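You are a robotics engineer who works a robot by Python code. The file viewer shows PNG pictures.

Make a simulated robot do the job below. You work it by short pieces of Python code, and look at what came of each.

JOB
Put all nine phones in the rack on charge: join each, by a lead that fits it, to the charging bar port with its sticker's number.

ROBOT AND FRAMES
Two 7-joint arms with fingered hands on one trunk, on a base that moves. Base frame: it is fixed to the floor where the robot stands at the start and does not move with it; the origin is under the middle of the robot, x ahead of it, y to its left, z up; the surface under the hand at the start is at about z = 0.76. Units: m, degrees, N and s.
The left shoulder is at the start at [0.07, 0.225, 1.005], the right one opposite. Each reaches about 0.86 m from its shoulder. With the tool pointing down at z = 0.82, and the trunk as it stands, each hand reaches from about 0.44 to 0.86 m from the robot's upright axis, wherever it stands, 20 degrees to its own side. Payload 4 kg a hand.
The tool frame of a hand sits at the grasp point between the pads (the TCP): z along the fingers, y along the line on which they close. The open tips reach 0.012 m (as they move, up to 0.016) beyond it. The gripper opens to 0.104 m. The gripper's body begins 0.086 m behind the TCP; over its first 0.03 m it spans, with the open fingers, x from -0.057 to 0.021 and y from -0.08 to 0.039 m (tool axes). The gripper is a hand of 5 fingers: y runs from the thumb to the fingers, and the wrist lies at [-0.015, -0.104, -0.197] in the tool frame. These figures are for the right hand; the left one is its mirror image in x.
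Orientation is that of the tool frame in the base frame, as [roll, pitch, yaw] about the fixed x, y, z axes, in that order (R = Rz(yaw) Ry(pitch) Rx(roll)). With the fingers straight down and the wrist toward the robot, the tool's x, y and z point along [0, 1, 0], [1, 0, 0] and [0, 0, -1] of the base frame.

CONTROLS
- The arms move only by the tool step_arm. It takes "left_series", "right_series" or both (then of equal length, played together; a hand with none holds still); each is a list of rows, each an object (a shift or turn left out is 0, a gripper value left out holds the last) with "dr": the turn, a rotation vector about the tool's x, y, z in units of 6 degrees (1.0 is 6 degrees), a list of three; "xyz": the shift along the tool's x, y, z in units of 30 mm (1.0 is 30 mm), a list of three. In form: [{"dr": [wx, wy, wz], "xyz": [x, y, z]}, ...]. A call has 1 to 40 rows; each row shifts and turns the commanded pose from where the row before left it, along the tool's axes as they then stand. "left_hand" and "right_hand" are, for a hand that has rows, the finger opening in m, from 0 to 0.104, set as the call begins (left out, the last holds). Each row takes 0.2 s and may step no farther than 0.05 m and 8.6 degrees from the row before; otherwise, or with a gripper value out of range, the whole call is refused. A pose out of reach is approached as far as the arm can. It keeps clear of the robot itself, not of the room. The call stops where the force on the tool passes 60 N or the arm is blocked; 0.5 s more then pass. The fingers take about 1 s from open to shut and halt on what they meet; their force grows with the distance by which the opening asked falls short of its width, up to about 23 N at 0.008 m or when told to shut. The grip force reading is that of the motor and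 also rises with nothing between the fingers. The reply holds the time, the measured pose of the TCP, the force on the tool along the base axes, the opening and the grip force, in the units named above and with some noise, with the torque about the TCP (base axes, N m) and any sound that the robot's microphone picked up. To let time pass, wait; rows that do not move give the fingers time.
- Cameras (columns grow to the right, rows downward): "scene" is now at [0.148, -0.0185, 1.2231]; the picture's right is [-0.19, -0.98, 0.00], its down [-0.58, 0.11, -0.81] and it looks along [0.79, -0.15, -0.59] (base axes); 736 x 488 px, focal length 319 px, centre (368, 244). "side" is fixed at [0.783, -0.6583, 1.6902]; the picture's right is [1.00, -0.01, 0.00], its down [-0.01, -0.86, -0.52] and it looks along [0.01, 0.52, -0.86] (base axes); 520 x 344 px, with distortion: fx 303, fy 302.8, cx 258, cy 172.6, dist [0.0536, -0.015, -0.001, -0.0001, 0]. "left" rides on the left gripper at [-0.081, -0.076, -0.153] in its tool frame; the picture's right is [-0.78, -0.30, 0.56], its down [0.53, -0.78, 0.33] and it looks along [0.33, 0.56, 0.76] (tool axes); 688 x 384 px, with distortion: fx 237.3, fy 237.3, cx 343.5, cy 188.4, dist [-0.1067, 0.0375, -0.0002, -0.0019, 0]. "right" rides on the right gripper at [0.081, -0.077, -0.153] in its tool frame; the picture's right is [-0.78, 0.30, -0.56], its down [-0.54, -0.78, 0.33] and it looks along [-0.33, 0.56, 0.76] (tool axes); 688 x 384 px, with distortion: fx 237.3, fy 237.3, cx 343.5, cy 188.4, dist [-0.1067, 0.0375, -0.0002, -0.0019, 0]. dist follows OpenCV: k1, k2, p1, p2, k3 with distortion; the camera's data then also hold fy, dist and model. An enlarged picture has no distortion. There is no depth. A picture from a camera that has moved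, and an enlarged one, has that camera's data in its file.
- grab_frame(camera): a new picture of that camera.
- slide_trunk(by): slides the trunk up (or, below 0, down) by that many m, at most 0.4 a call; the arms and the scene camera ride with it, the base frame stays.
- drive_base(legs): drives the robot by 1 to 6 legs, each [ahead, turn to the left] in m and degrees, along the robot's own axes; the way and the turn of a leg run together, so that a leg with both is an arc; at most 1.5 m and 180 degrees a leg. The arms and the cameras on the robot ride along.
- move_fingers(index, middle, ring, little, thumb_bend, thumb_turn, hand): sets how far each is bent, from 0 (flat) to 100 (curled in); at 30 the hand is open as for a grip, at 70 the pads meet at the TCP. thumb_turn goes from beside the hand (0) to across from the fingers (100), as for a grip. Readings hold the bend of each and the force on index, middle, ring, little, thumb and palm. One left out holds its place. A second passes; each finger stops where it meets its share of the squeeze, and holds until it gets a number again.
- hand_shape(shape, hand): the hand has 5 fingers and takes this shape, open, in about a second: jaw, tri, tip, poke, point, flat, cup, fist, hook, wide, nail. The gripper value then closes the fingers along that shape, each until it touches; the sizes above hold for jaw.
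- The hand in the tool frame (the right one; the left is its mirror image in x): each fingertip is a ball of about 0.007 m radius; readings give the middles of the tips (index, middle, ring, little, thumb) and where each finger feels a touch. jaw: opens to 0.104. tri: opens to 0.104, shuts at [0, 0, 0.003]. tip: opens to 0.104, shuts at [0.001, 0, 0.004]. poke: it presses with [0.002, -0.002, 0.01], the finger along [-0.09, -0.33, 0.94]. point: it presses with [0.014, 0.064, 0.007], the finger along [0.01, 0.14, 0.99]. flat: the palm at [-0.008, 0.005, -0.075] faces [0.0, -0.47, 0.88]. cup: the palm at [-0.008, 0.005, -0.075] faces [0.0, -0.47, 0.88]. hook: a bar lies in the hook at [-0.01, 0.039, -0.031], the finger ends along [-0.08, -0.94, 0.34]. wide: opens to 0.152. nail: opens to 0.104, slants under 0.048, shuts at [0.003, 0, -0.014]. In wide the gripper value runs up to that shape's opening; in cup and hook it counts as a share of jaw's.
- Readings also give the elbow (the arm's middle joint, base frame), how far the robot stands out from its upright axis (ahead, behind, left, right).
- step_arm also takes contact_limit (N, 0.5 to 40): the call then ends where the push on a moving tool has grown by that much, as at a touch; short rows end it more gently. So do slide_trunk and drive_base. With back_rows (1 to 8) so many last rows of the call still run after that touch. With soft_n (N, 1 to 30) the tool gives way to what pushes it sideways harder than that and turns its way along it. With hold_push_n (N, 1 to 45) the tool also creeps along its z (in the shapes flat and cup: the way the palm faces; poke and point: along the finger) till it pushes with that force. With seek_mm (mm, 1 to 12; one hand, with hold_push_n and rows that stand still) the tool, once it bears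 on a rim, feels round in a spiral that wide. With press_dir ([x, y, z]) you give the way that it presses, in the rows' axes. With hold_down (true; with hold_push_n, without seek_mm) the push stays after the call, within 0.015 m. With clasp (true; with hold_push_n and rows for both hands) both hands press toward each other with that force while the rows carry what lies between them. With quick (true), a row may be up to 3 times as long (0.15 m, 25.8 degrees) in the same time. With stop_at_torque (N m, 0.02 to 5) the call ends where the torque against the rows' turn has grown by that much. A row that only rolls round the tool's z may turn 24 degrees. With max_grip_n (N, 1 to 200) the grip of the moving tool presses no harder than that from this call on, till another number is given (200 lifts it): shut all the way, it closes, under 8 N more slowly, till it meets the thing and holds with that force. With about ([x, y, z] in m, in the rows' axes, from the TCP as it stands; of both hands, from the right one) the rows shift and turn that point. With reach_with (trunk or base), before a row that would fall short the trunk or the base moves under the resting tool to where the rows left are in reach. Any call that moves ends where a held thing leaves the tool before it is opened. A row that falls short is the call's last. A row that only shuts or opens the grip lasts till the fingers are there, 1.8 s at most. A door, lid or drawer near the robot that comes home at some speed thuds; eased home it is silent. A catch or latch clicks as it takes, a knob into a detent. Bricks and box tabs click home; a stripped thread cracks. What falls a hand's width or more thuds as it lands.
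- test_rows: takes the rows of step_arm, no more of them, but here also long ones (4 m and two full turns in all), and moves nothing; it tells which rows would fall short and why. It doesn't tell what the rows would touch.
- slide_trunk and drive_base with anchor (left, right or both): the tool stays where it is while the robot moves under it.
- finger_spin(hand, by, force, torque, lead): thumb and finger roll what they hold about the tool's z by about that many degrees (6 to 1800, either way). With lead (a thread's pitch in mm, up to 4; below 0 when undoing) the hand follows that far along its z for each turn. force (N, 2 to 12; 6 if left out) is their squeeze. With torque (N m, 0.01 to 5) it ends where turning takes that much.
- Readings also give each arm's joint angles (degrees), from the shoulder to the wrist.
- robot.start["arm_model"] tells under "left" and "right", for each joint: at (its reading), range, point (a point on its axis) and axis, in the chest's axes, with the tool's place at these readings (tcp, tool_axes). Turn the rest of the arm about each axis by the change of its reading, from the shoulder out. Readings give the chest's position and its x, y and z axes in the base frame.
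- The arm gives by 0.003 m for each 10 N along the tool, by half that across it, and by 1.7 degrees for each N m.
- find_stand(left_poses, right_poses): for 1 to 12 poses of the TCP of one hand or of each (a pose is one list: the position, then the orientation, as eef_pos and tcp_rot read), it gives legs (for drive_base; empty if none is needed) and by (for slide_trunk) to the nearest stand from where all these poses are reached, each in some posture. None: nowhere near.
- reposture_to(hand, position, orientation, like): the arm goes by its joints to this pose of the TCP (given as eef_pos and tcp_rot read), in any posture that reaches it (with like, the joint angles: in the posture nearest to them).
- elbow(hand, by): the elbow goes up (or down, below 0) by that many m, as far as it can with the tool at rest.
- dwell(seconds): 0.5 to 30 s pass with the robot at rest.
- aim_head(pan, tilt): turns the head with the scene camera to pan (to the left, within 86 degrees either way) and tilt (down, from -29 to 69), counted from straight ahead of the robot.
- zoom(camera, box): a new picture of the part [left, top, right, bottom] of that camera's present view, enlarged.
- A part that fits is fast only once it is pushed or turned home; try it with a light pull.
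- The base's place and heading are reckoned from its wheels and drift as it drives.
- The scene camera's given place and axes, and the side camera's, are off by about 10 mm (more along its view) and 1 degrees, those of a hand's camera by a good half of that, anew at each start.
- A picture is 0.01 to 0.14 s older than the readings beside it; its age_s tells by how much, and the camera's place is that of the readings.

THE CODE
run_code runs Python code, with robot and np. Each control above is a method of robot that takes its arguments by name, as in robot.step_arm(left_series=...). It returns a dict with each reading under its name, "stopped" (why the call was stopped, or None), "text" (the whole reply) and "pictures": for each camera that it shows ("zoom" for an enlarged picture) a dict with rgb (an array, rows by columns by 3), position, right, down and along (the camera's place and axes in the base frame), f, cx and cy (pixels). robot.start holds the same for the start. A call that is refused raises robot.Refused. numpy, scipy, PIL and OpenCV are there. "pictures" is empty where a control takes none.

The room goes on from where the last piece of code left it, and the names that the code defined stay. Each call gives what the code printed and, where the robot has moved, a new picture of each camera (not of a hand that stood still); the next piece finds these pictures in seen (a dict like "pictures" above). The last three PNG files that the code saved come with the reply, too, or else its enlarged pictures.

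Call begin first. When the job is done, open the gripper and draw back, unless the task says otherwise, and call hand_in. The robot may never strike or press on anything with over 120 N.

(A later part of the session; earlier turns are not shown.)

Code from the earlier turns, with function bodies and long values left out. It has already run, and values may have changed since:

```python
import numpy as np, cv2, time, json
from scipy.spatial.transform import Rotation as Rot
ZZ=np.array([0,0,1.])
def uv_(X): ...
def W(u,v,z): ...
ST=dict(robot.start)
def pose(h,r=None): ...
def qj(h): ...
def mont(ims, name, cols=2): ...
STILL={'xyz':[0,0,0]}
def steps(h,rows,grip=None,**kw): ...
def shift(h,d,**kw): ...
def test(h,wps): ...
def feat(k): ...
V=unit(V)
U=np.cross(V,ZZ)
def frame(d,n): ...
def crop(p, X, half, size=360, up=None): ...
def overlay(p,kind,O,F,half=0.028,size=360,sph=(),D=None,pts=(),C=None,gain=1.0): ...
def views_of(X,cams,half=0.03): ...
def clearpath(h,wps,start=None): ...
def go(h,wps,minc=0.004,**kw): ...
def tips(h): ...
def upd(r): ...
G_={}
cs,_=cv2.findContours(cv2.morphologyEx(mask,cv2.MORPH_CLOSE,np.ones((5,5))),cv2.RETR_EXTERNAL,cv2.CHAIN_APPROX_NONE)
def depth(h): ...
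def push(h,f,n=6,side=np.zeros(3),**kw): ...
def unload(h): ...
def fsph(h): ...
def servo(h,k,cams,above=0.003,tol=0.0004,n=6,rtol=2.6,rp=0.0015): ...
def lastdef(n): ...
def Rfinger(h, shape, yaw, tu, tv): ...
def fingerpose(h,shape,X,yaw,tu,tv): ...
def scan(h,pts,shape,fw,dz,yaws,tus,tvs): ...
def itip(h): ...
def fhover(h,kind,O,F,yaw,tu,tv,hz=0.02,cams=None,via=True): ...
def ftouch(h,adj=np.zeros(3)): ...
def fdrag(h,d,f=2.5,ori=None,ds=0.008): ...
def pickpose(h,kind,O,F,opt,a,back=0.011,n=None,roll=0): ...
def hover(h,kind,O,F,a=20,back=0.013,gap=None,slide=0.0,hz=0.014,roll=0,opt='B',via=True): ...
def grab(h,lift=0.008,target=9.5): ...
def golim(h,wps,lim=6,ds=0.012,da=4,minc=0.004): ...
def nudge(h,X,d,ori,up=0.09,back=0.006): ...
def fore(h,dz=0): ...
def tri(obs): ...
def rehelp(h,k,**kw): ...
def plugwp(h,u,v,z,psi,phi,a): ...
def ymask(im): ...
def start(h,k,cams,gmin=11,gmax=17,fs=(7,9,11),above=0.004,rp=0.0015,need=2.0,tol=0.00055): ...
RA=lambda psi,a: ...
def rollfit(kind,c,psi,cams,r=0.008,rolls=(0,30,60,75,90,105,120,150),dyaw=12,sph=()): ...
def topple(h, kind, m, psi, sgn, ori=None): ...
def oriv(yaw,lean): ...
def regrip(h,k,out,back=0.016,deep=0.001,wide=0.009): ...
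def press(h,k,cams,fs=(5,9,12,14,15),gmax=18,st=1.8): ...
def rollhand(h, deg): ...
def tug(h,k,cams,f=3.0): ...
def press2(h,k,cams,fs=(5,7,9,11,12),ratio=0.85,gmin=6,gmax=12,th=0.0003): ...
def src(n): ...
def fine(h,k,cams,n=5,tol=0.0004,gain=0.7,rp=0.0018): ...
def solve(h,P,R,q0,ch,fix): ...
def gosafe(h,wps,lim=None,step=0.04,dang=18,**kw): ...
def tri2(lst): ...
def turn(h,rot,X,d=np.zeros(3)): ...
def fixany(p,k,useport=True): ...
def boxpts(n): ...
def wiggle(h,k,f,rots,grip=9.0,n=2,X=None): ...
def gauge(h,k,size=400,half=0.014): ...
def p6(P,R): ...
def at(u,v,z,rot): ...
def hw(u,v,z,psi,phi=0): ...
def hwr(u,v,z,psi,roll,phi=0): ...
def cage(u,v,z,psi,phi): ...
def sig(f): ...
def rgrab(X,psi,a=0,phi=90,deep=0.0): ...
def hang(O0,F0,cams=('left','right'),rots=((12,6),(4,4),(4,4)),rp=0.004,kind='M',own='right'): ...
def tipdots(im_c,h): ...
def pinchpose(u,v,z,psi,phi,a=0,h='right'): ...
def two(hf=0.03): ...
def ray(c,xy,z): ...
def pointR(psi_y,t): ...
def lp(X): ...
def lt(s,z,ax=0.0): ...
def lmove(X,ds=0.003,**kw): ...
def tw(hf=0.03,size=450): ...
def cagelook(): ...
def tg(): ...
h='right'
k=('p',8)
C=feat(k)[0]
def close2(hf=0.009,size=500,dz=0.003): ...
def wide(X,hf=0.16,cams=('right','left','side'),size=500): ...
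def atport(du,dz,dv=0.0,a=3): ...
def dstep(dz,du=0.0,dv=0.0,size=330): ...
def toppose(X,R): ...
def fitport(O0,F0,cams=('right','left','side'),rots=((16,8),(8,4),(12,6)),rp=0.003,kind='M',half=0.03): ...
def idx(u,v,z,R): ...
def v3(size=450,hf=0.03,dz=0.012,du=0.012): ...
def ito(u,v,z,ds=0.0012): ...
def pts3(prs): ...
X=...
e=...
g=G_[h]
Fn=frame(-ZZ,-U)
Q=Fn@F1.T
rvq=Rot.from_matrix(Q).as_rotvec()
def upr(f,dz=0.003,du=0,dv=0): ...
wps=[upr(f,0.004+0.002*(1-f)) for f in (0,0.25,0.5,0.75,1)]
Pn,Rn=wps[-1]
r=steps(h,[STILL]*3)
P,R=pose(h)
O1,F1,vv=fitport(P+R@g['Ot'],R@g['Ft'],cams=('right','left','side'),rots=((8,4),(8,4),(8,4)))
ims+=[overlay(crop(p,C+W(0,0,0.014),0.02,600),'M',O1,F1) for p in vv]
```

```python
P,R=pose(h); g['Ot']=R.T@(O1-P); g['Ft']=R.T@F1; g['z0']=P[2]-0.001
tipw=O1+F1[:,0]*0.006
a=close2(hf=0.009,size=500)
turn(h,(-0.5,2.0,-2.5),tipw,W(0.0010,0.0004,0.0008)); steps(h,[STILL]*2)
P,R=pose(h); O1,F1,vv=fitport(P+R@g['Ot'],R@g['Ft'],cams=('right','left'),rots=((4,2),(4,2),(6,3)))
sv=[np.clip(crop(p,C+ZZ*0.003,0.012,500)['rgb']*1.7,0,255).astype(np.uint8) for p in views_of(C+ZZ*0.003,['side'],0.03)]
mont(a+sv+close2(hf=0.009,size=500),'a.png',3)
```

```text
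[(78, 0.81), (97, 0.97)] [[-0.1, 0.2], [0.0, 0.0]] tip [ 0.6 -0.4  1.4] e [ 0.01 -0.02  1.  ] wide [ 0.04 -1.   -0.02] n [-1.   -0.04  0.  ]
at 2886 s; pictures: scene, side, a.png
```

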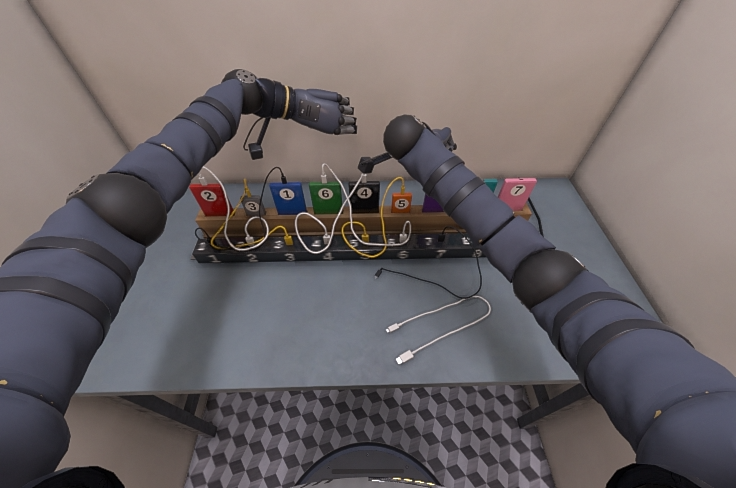

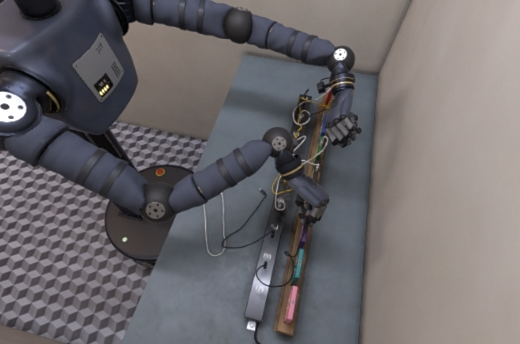

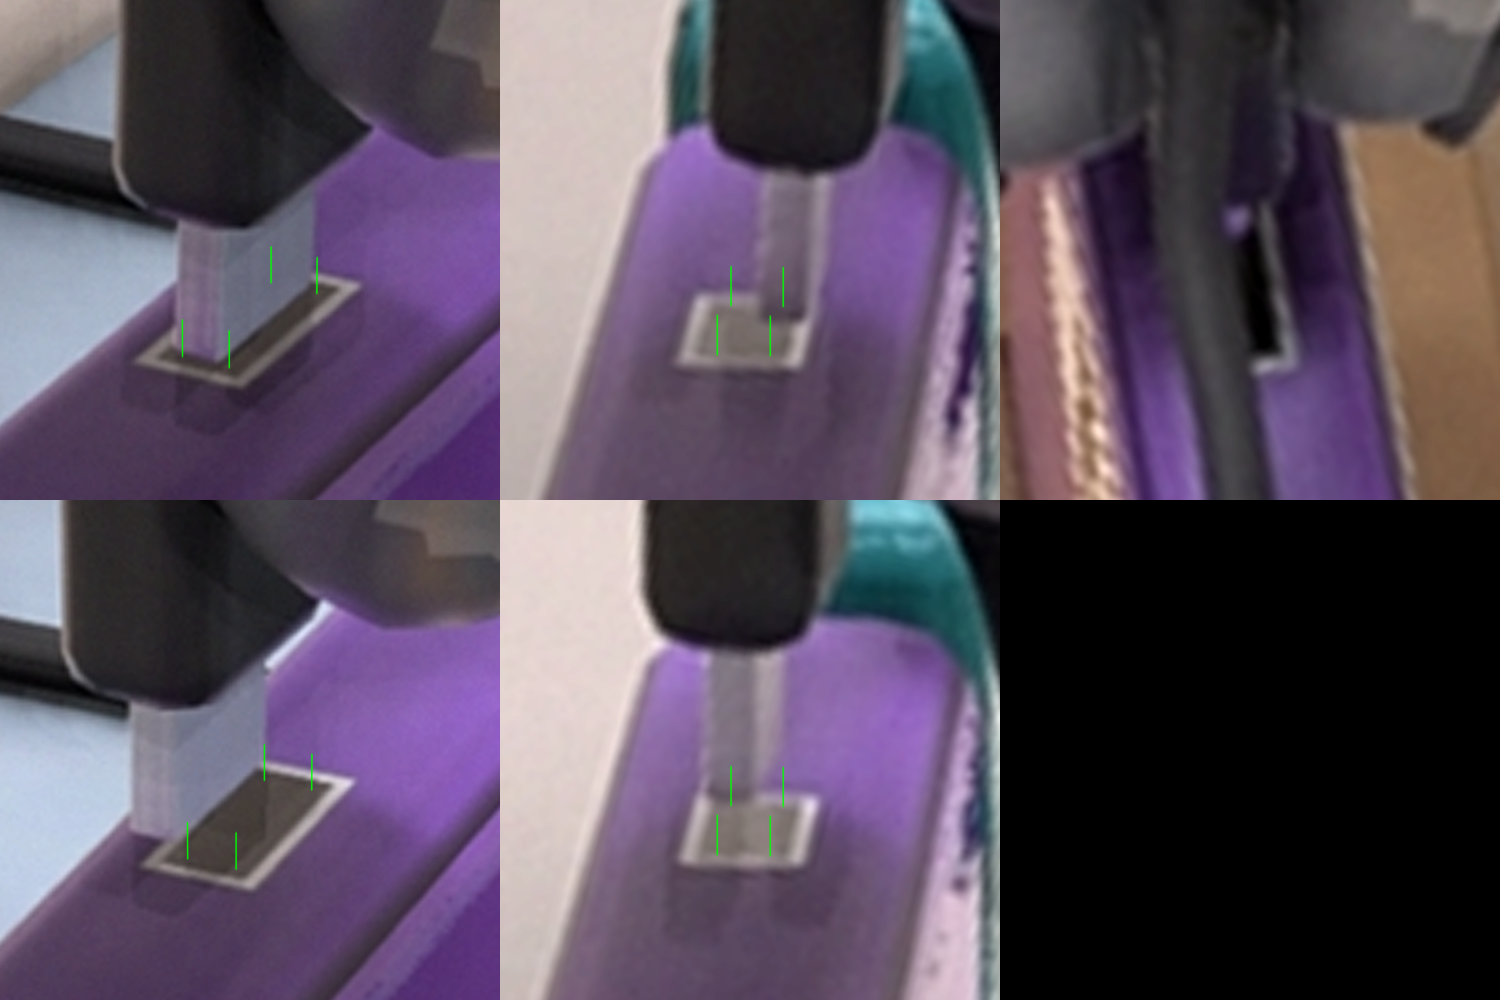

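```python
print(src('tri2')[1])
def crops2(hf=0.009,size=500,dz=0.003):
    X=feat(k)[0]+ZZ*dz
    return [crop(fixany(p,k,True),X,hf,size) for p in views_of(X,['right','left'],0.02)]
def rayof(c_,px):
    d=np.array(c_['along'])+np.array(c_['right'])*(px[0]-c_['cx'])/c_['f']+np.array(c_['down'])*(px[1]-c_['cy'])/c_['f']; return np.array(c_['position']),d/np.linalg.norm(d)
def tri_(cs,pxs):
    A=np.zeros((3,3)); b=np.zeros(3); L=[]
    for c_,px in zip(cs,pxs):
        o,d=rayof(c_,px); M=np.eye(3)-np.outer(d,d); A+=M; b+=M@o; L.append((o,M))
    X=np.linalg.solve(A,b); return X,[round(float(np.linalg.norm(M@(X-o))*1000),2) for o,M in L]
cs=crops2()
X,e=tri_(cs,[(178,338),(257,300)]); print(np.round(uv_(X-C)*1000,2),e,'ideal (-0.95,3.4)')
X,e=tri_(cs,[(133,331),(208,300)]); print(np.round(uv_(X-C)*1000,2),e,'ideal (0.95,3.4)')
mont(close2(),'a.png',2)
```

```text
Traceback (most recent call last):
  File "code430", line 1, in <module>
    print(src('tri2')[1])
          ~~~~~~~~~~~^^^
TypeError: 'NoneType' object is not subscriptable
at 2886 s; pictures: none, as the robot has not moved
```

```python
def crops2(hf=0.009,size=500,dz=0.003):
    X=feat(k)[0]+ZZ*dz
    return [crop(fixany(p,k,True),X,hf,size) for p in views_of(X,['right','left'],0.02)]
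def rayof(c_,px):
    d=np.array(c_['along'])+np.array(c_['right'])*(px[0]-c_['cx'])/c_['f']+np.array(c_['down'])*(px[1]-c_['cy'])/c_['f']; return np.array(c_['position']),d/np.linalg.norm(d)
def tri_(cs,pxs):
    A=np.zeros((3,3)); b=np.zeros(3); L=[]
    for c_,px in zip(cs,pxs):
        o,d=rayof(c_,px); M=np.eye(3)-np.outer(d,d); A+=M; b+=M@o; L.append((o,M))
    X=np.linalg.solve(A,b); return X,[round(float(np.linalg.norm(M@(X-o))*1000),2) for o,M in L]
cs=crops2()
X,e=tri_(cs,[(178,338),(257,300)]); print(np.round(uv_(X-C)*1000,2),e,'ideal (-0.95,3.4)')
X,e=tri_(cs,[(133,331),(208,300)]); print(np.round(uv_(X-C)*1000,2),e,'ideal (0.95,3.4)')
mont(close2(),'a.png',2)
```

```text
[-0.78  7.86  3.3 ] [0.05, 0.05] ideal (-0.95,3.4)
[0.94 7.91 3.26] [0.02, 0.02] ideal (0.95,3.4)
at 2886 s; pictures: a.png
```

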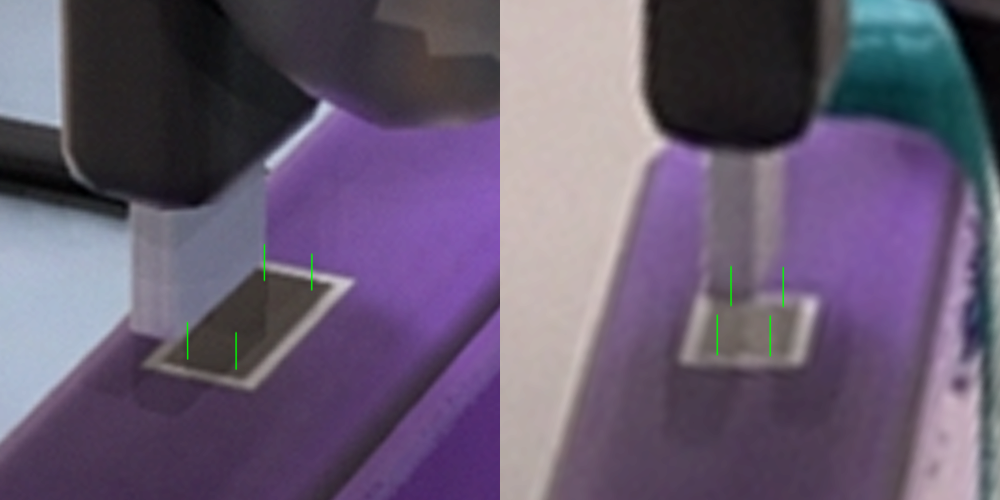

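```python
tipw=C+W(-0.0001,0.0045,0.0033); P,R=pose(h); g['z0']=P[2]-0.0033
turn(h,(0,0,4.0),tipw,W(0.0001,-0.0045,-0.0013)); steps(h,[STILL]*2)
sv=[np.clip(crop(p,C+ZZ*0.003,0.012,500)['rgb']*1.7,0,255).astype(np.uint8) for p in views_of(C+ZZ*0.003,['side'],0.03)]
print(depth(h))
mont(close2(hf=0.009,size=500)+sv,'a.png',3)
```

```text
-2.2999999999999687
at 2888 s; pictures: scene, right, side, a.png
```

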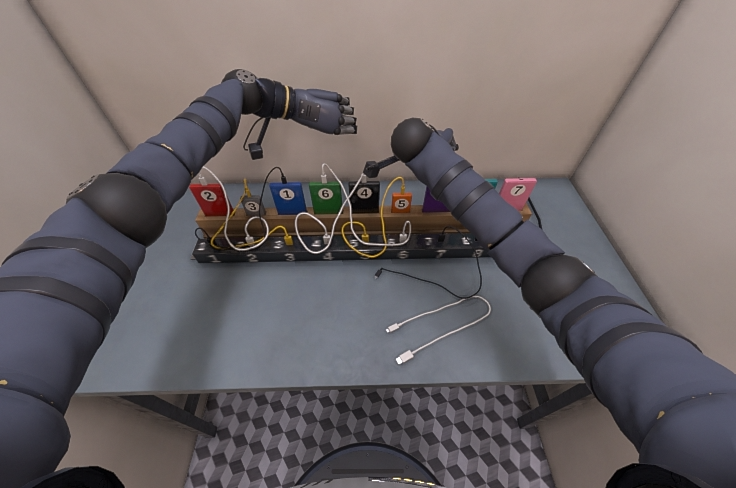

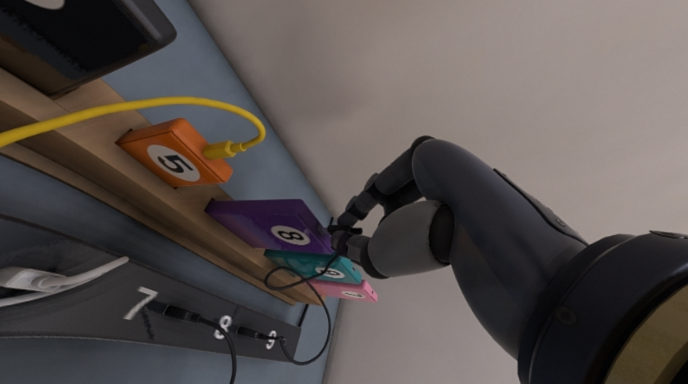

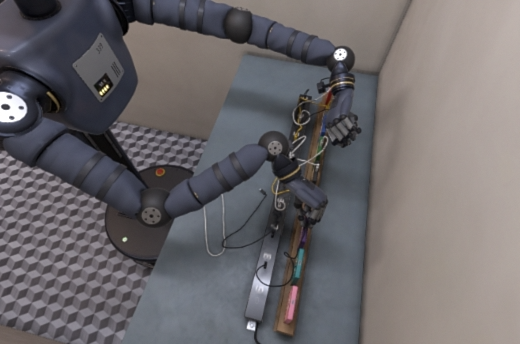

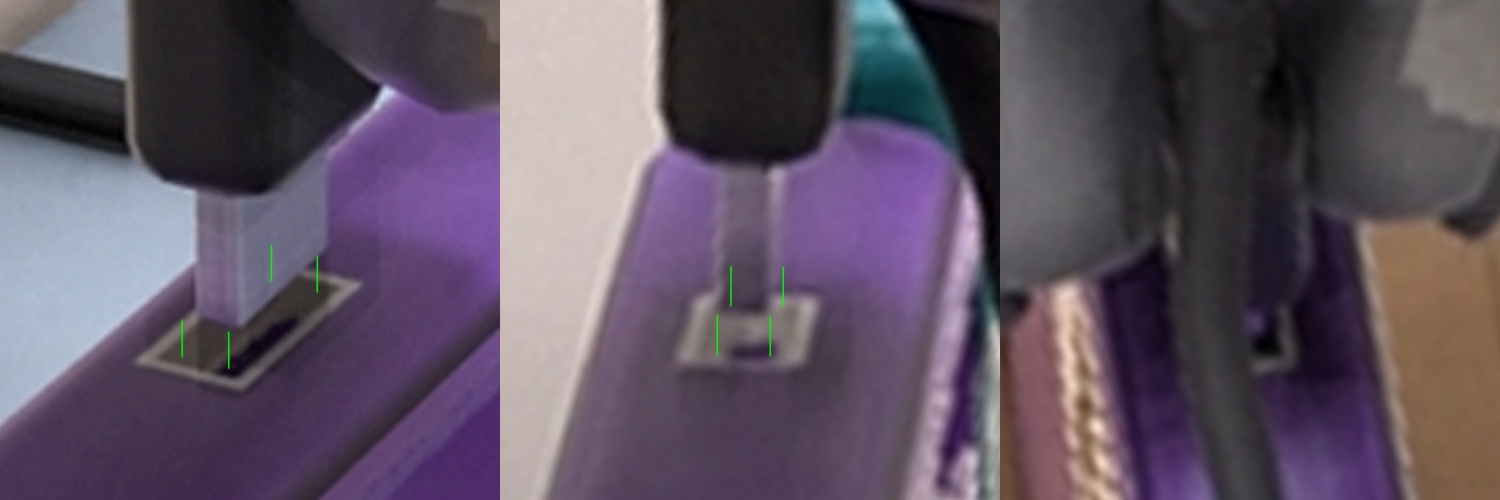

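```python
P,R=pose(h); g['z0']=P[2]-0.0015
ims,r=dstep(0.0008,dv=0.0007)
a=close2()
ims,r=dstep(0.001)
mont(a+close2(),'a.png',2)
```

```text
depth -1.6 F [-0.3  0.2 -0.1] gap 0.0025 None
depth -0.3 F [0.6 0.  0.8] gap 0.0025 None
at 2890 s; pictures: scene, side, a.png
```

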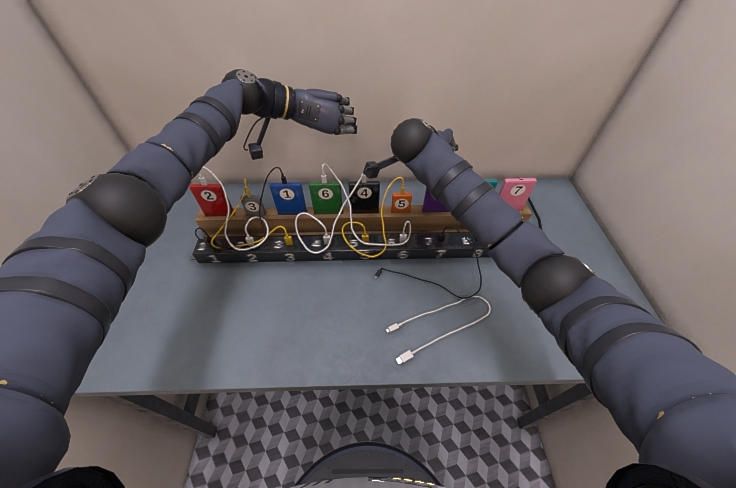

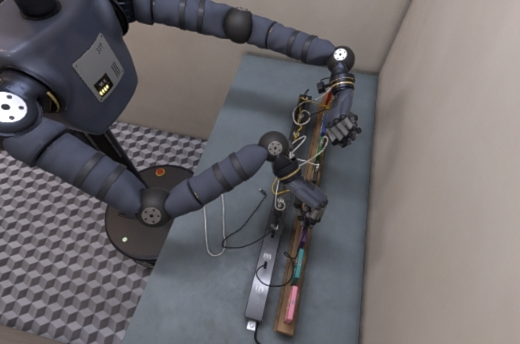

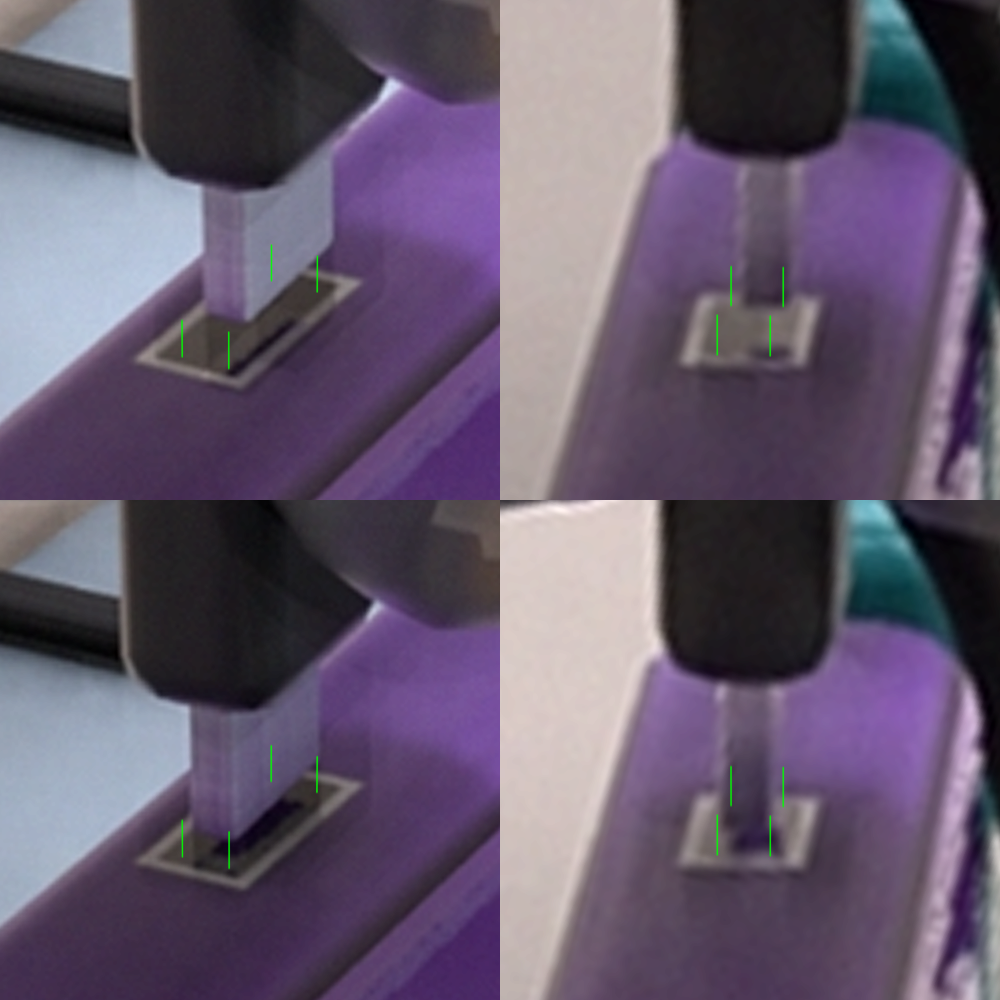

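```python
P,R=pose(h); g['z0']=P[2]-0.0011
ims,r=dstep(0.0012,dv=0.0002)
a=close2()
ims,r=dstep(0.0012)
mont(a+close2(),'a.png',2)
```

```text
depth 1.1 F [ 0.6 -0.1  1.4] gap 0.0015 None
depth 0.3 F [ 0.1 -0.   2.6] gap 0.0015 None
at 2893 s; pictures: scene, side, a.png
```

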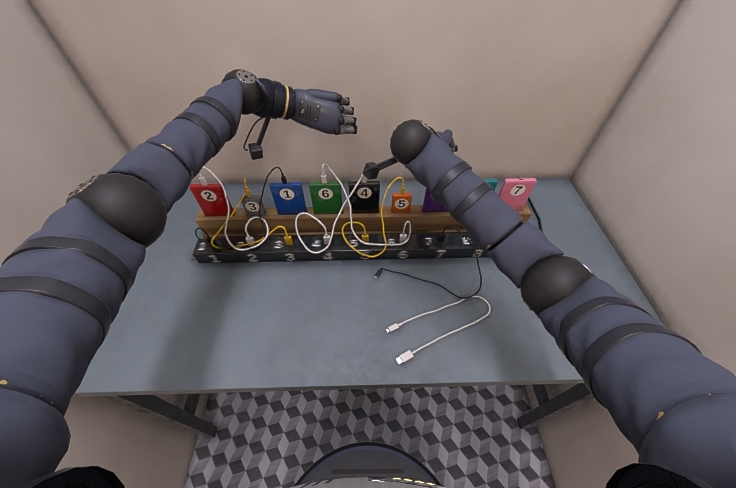

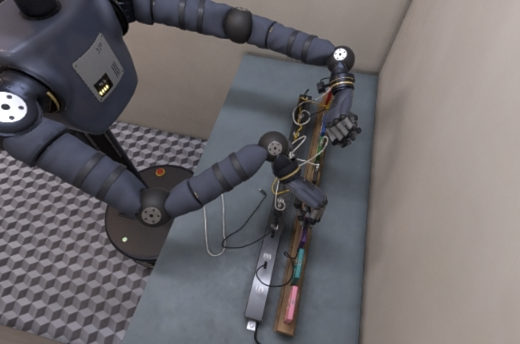

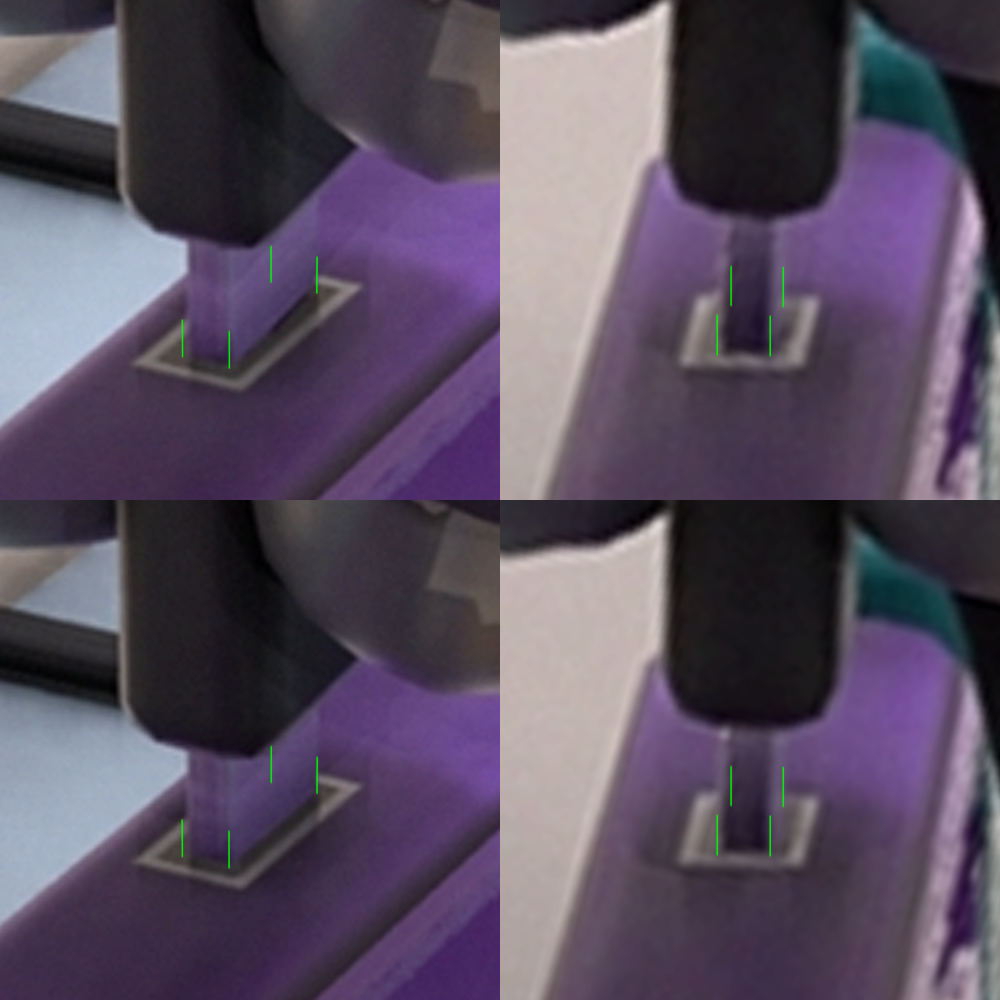

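```python
r=steps(h,[STILL]*3,grip=0.0,max_grip_n=9); print(r['right_finger_gap'],r['right_grip_force'])
out=[]
for i in range(3):
    ims,r=dstep(0.0012,size=400); out+=ims
mont(out+close2(size=400),'a.png',4)
print(np.round(np.array(ST['right_fingertips'])[[0,4]]*1000,1))
```

```text
0.0015 9.1
depth 0.9 F [-0.1  0.   3.4] gap 0.0015 None
depth 1.2 F [ 0.3 -0.1  3.7] gap 0.0015 None
depth 2.2 F [0.3 0.5 5.1] gap 0.0015 None
[[ 1.1  7.9  4. ]
 [ 0.4 -9.2  3. ]]
at 2898 s; pictures: scene, side, a.png
```

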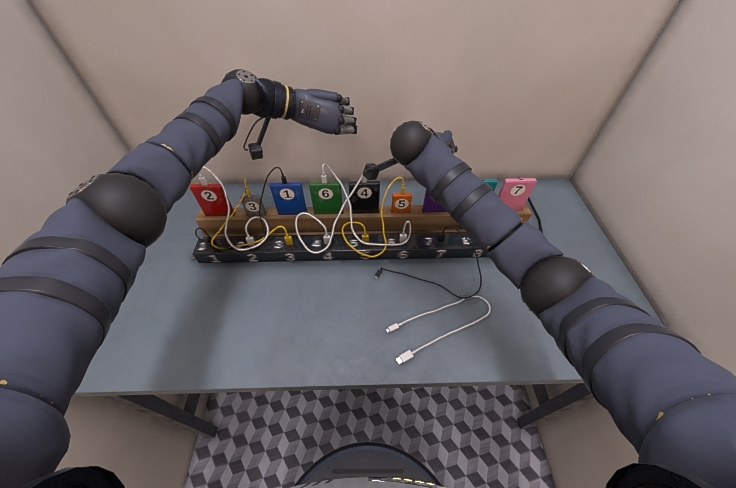

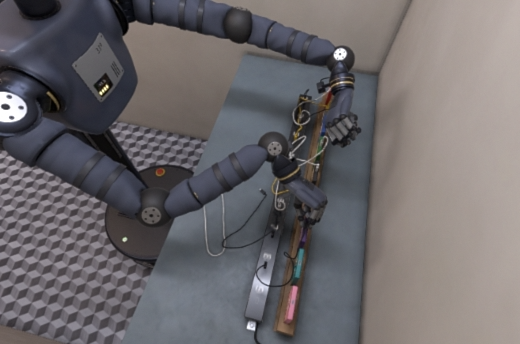

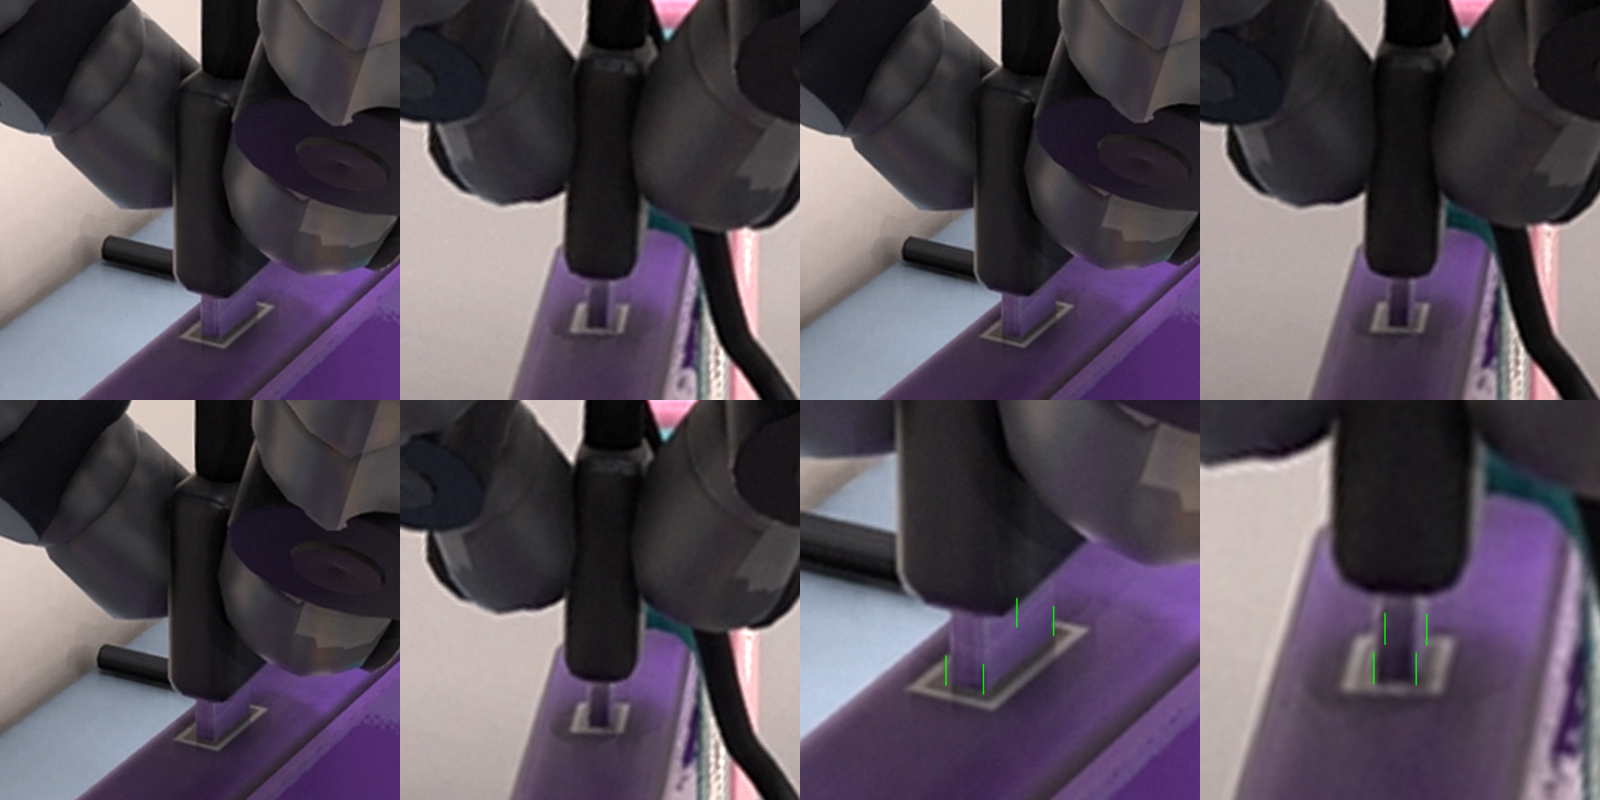

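```python
out=[]
def pic2(size=400):
    return [np.clip(crop(p,C+ZZ*0.010,0.017,size)['rgb']*1.6,0,255).astype(np.uint8) for p in views_of(C+ZZ*0.012,['right','left'],0.025)]
for f,gr in ((7,10),(9,12)):
    r=push(h,f,n=7,grip=0.0,max_grip_n=gr); out+=pic2()
    print(np.round(np.array(ST['right_fingertips'])[[0,4]]*1000,1).tolist())
    if r.get('heard')=='snap' or abs(uv_(r['right_mean force'])[0])>1.8: break
mont(out,'a.png',4)
```

```text
push 7 hand depth 4.0 F [0.7 0.2 5.7] gap 0.0031 grip 10.4 heard None
[[1.9, 8.2, 3.5], [0.1, -7.2, 2.2]]
push 9 hand depth 4.3 F [0.  0.9 7.8] gap 0.0022 grip 11.8 heard None
[[1.3, 8.1, 3.8], [-1.1, -7.8, 3.2]]
at 2901 s; pictures: scene, side, a.png
```

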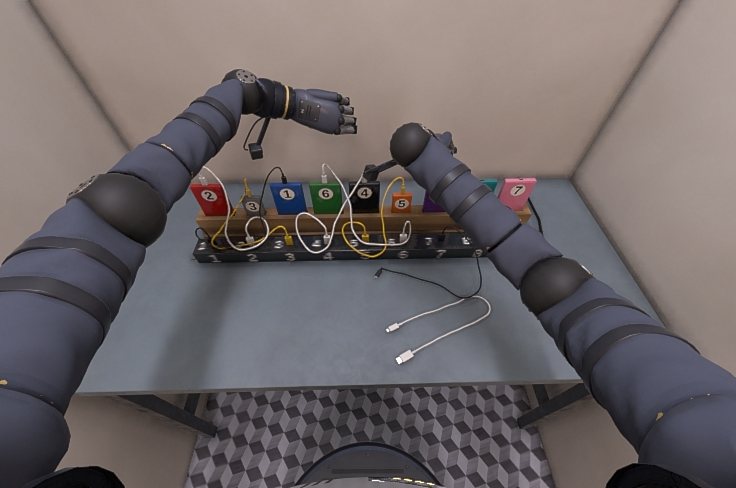

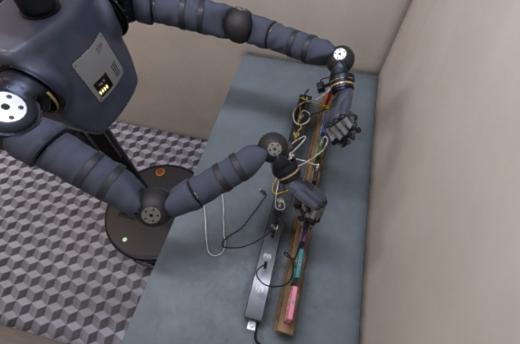

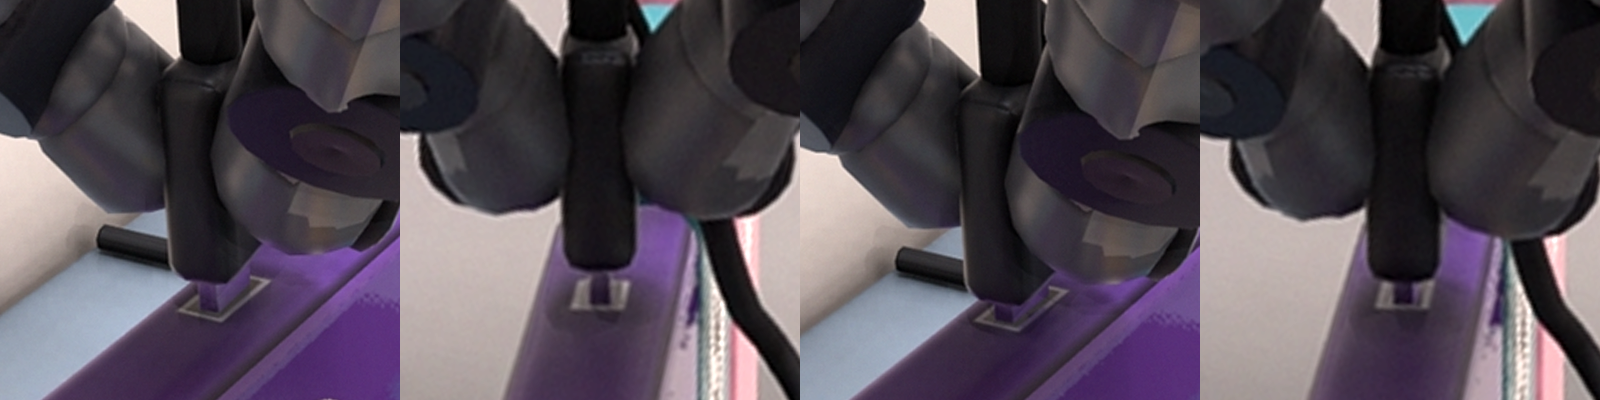

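```python
out=[]
for f,gr in ((11,14),(12.5,15)):
    r=push(h,f,n=7,side=-V*0.0005,grip=0.0,max_grip_n=gr); out+=pic2()
    print(np.round(np.array(ST['right_fingertips'])[[0,4]]*1000,1).tolist())
    if r.get('heard')=='snap' or abs(uv_(r['right_mean force'])[0])>1.8: break
mont(out,'a.png',4)
```

```text
push 11 hand depth 8.3 F [0.1 0.4 9. ] gap 0.0026 grip 13.8 heard snap
[[0.6, 7.3, 4.0], [-0.3, -7.6, 2.5]]
at 2903 s; pictures: scene, right, side, a.png
```

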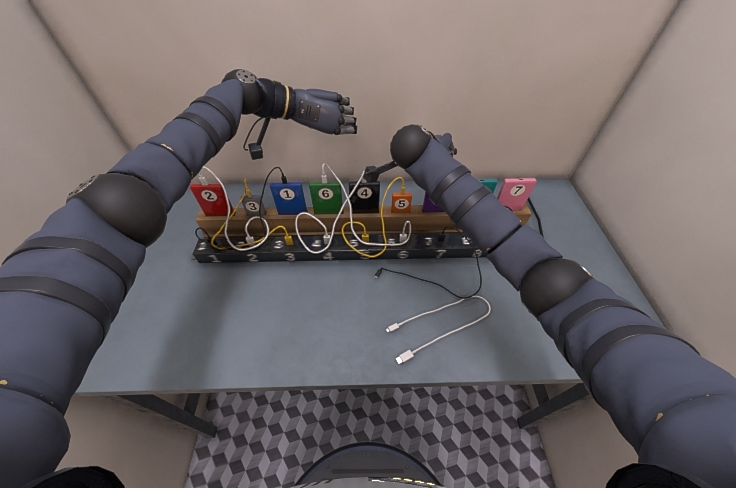

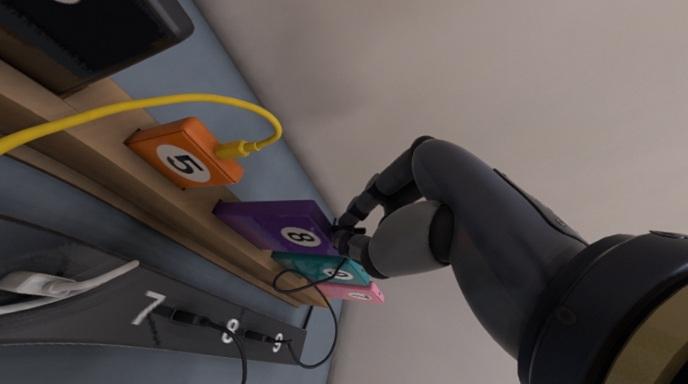

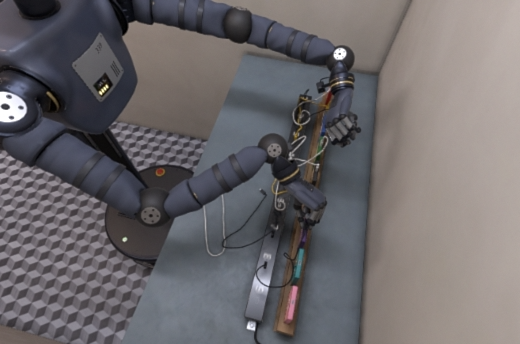

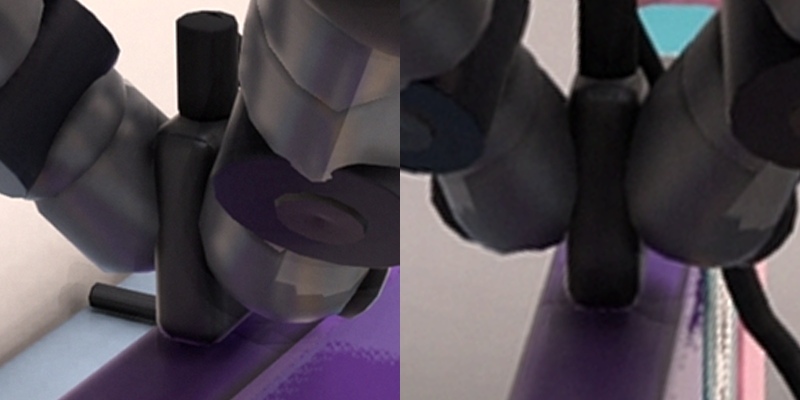

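```python
r=push(h,11,n=5,grip=0.0,max_grip_n=14); out=pic2()
unload(h); r=steps(h,[STILL]*4,grip=0.024); out+=pic2()
P,R=pose(h); shift(h,ZZ*0.012+V*0.004,ds=0.004); shift(h,ZZ*0.035+V*0.005,ds=0.01); steps(h,[STILL]*2)
out+=pic2()+wide(C+W(-0.04,-0.05,-0.03),0.13,cams=('left','right'),size=400)
mont(out,'a.png',4)
```

```text
push 11 hand depth 8.5 F [ 0.3 -0.  10.7] gap 0.0026 grip 13.7 heard None
unloaded [-0.1  0.6  2.6]
at 2914 s; pictures: scene, right, side, a.png
```

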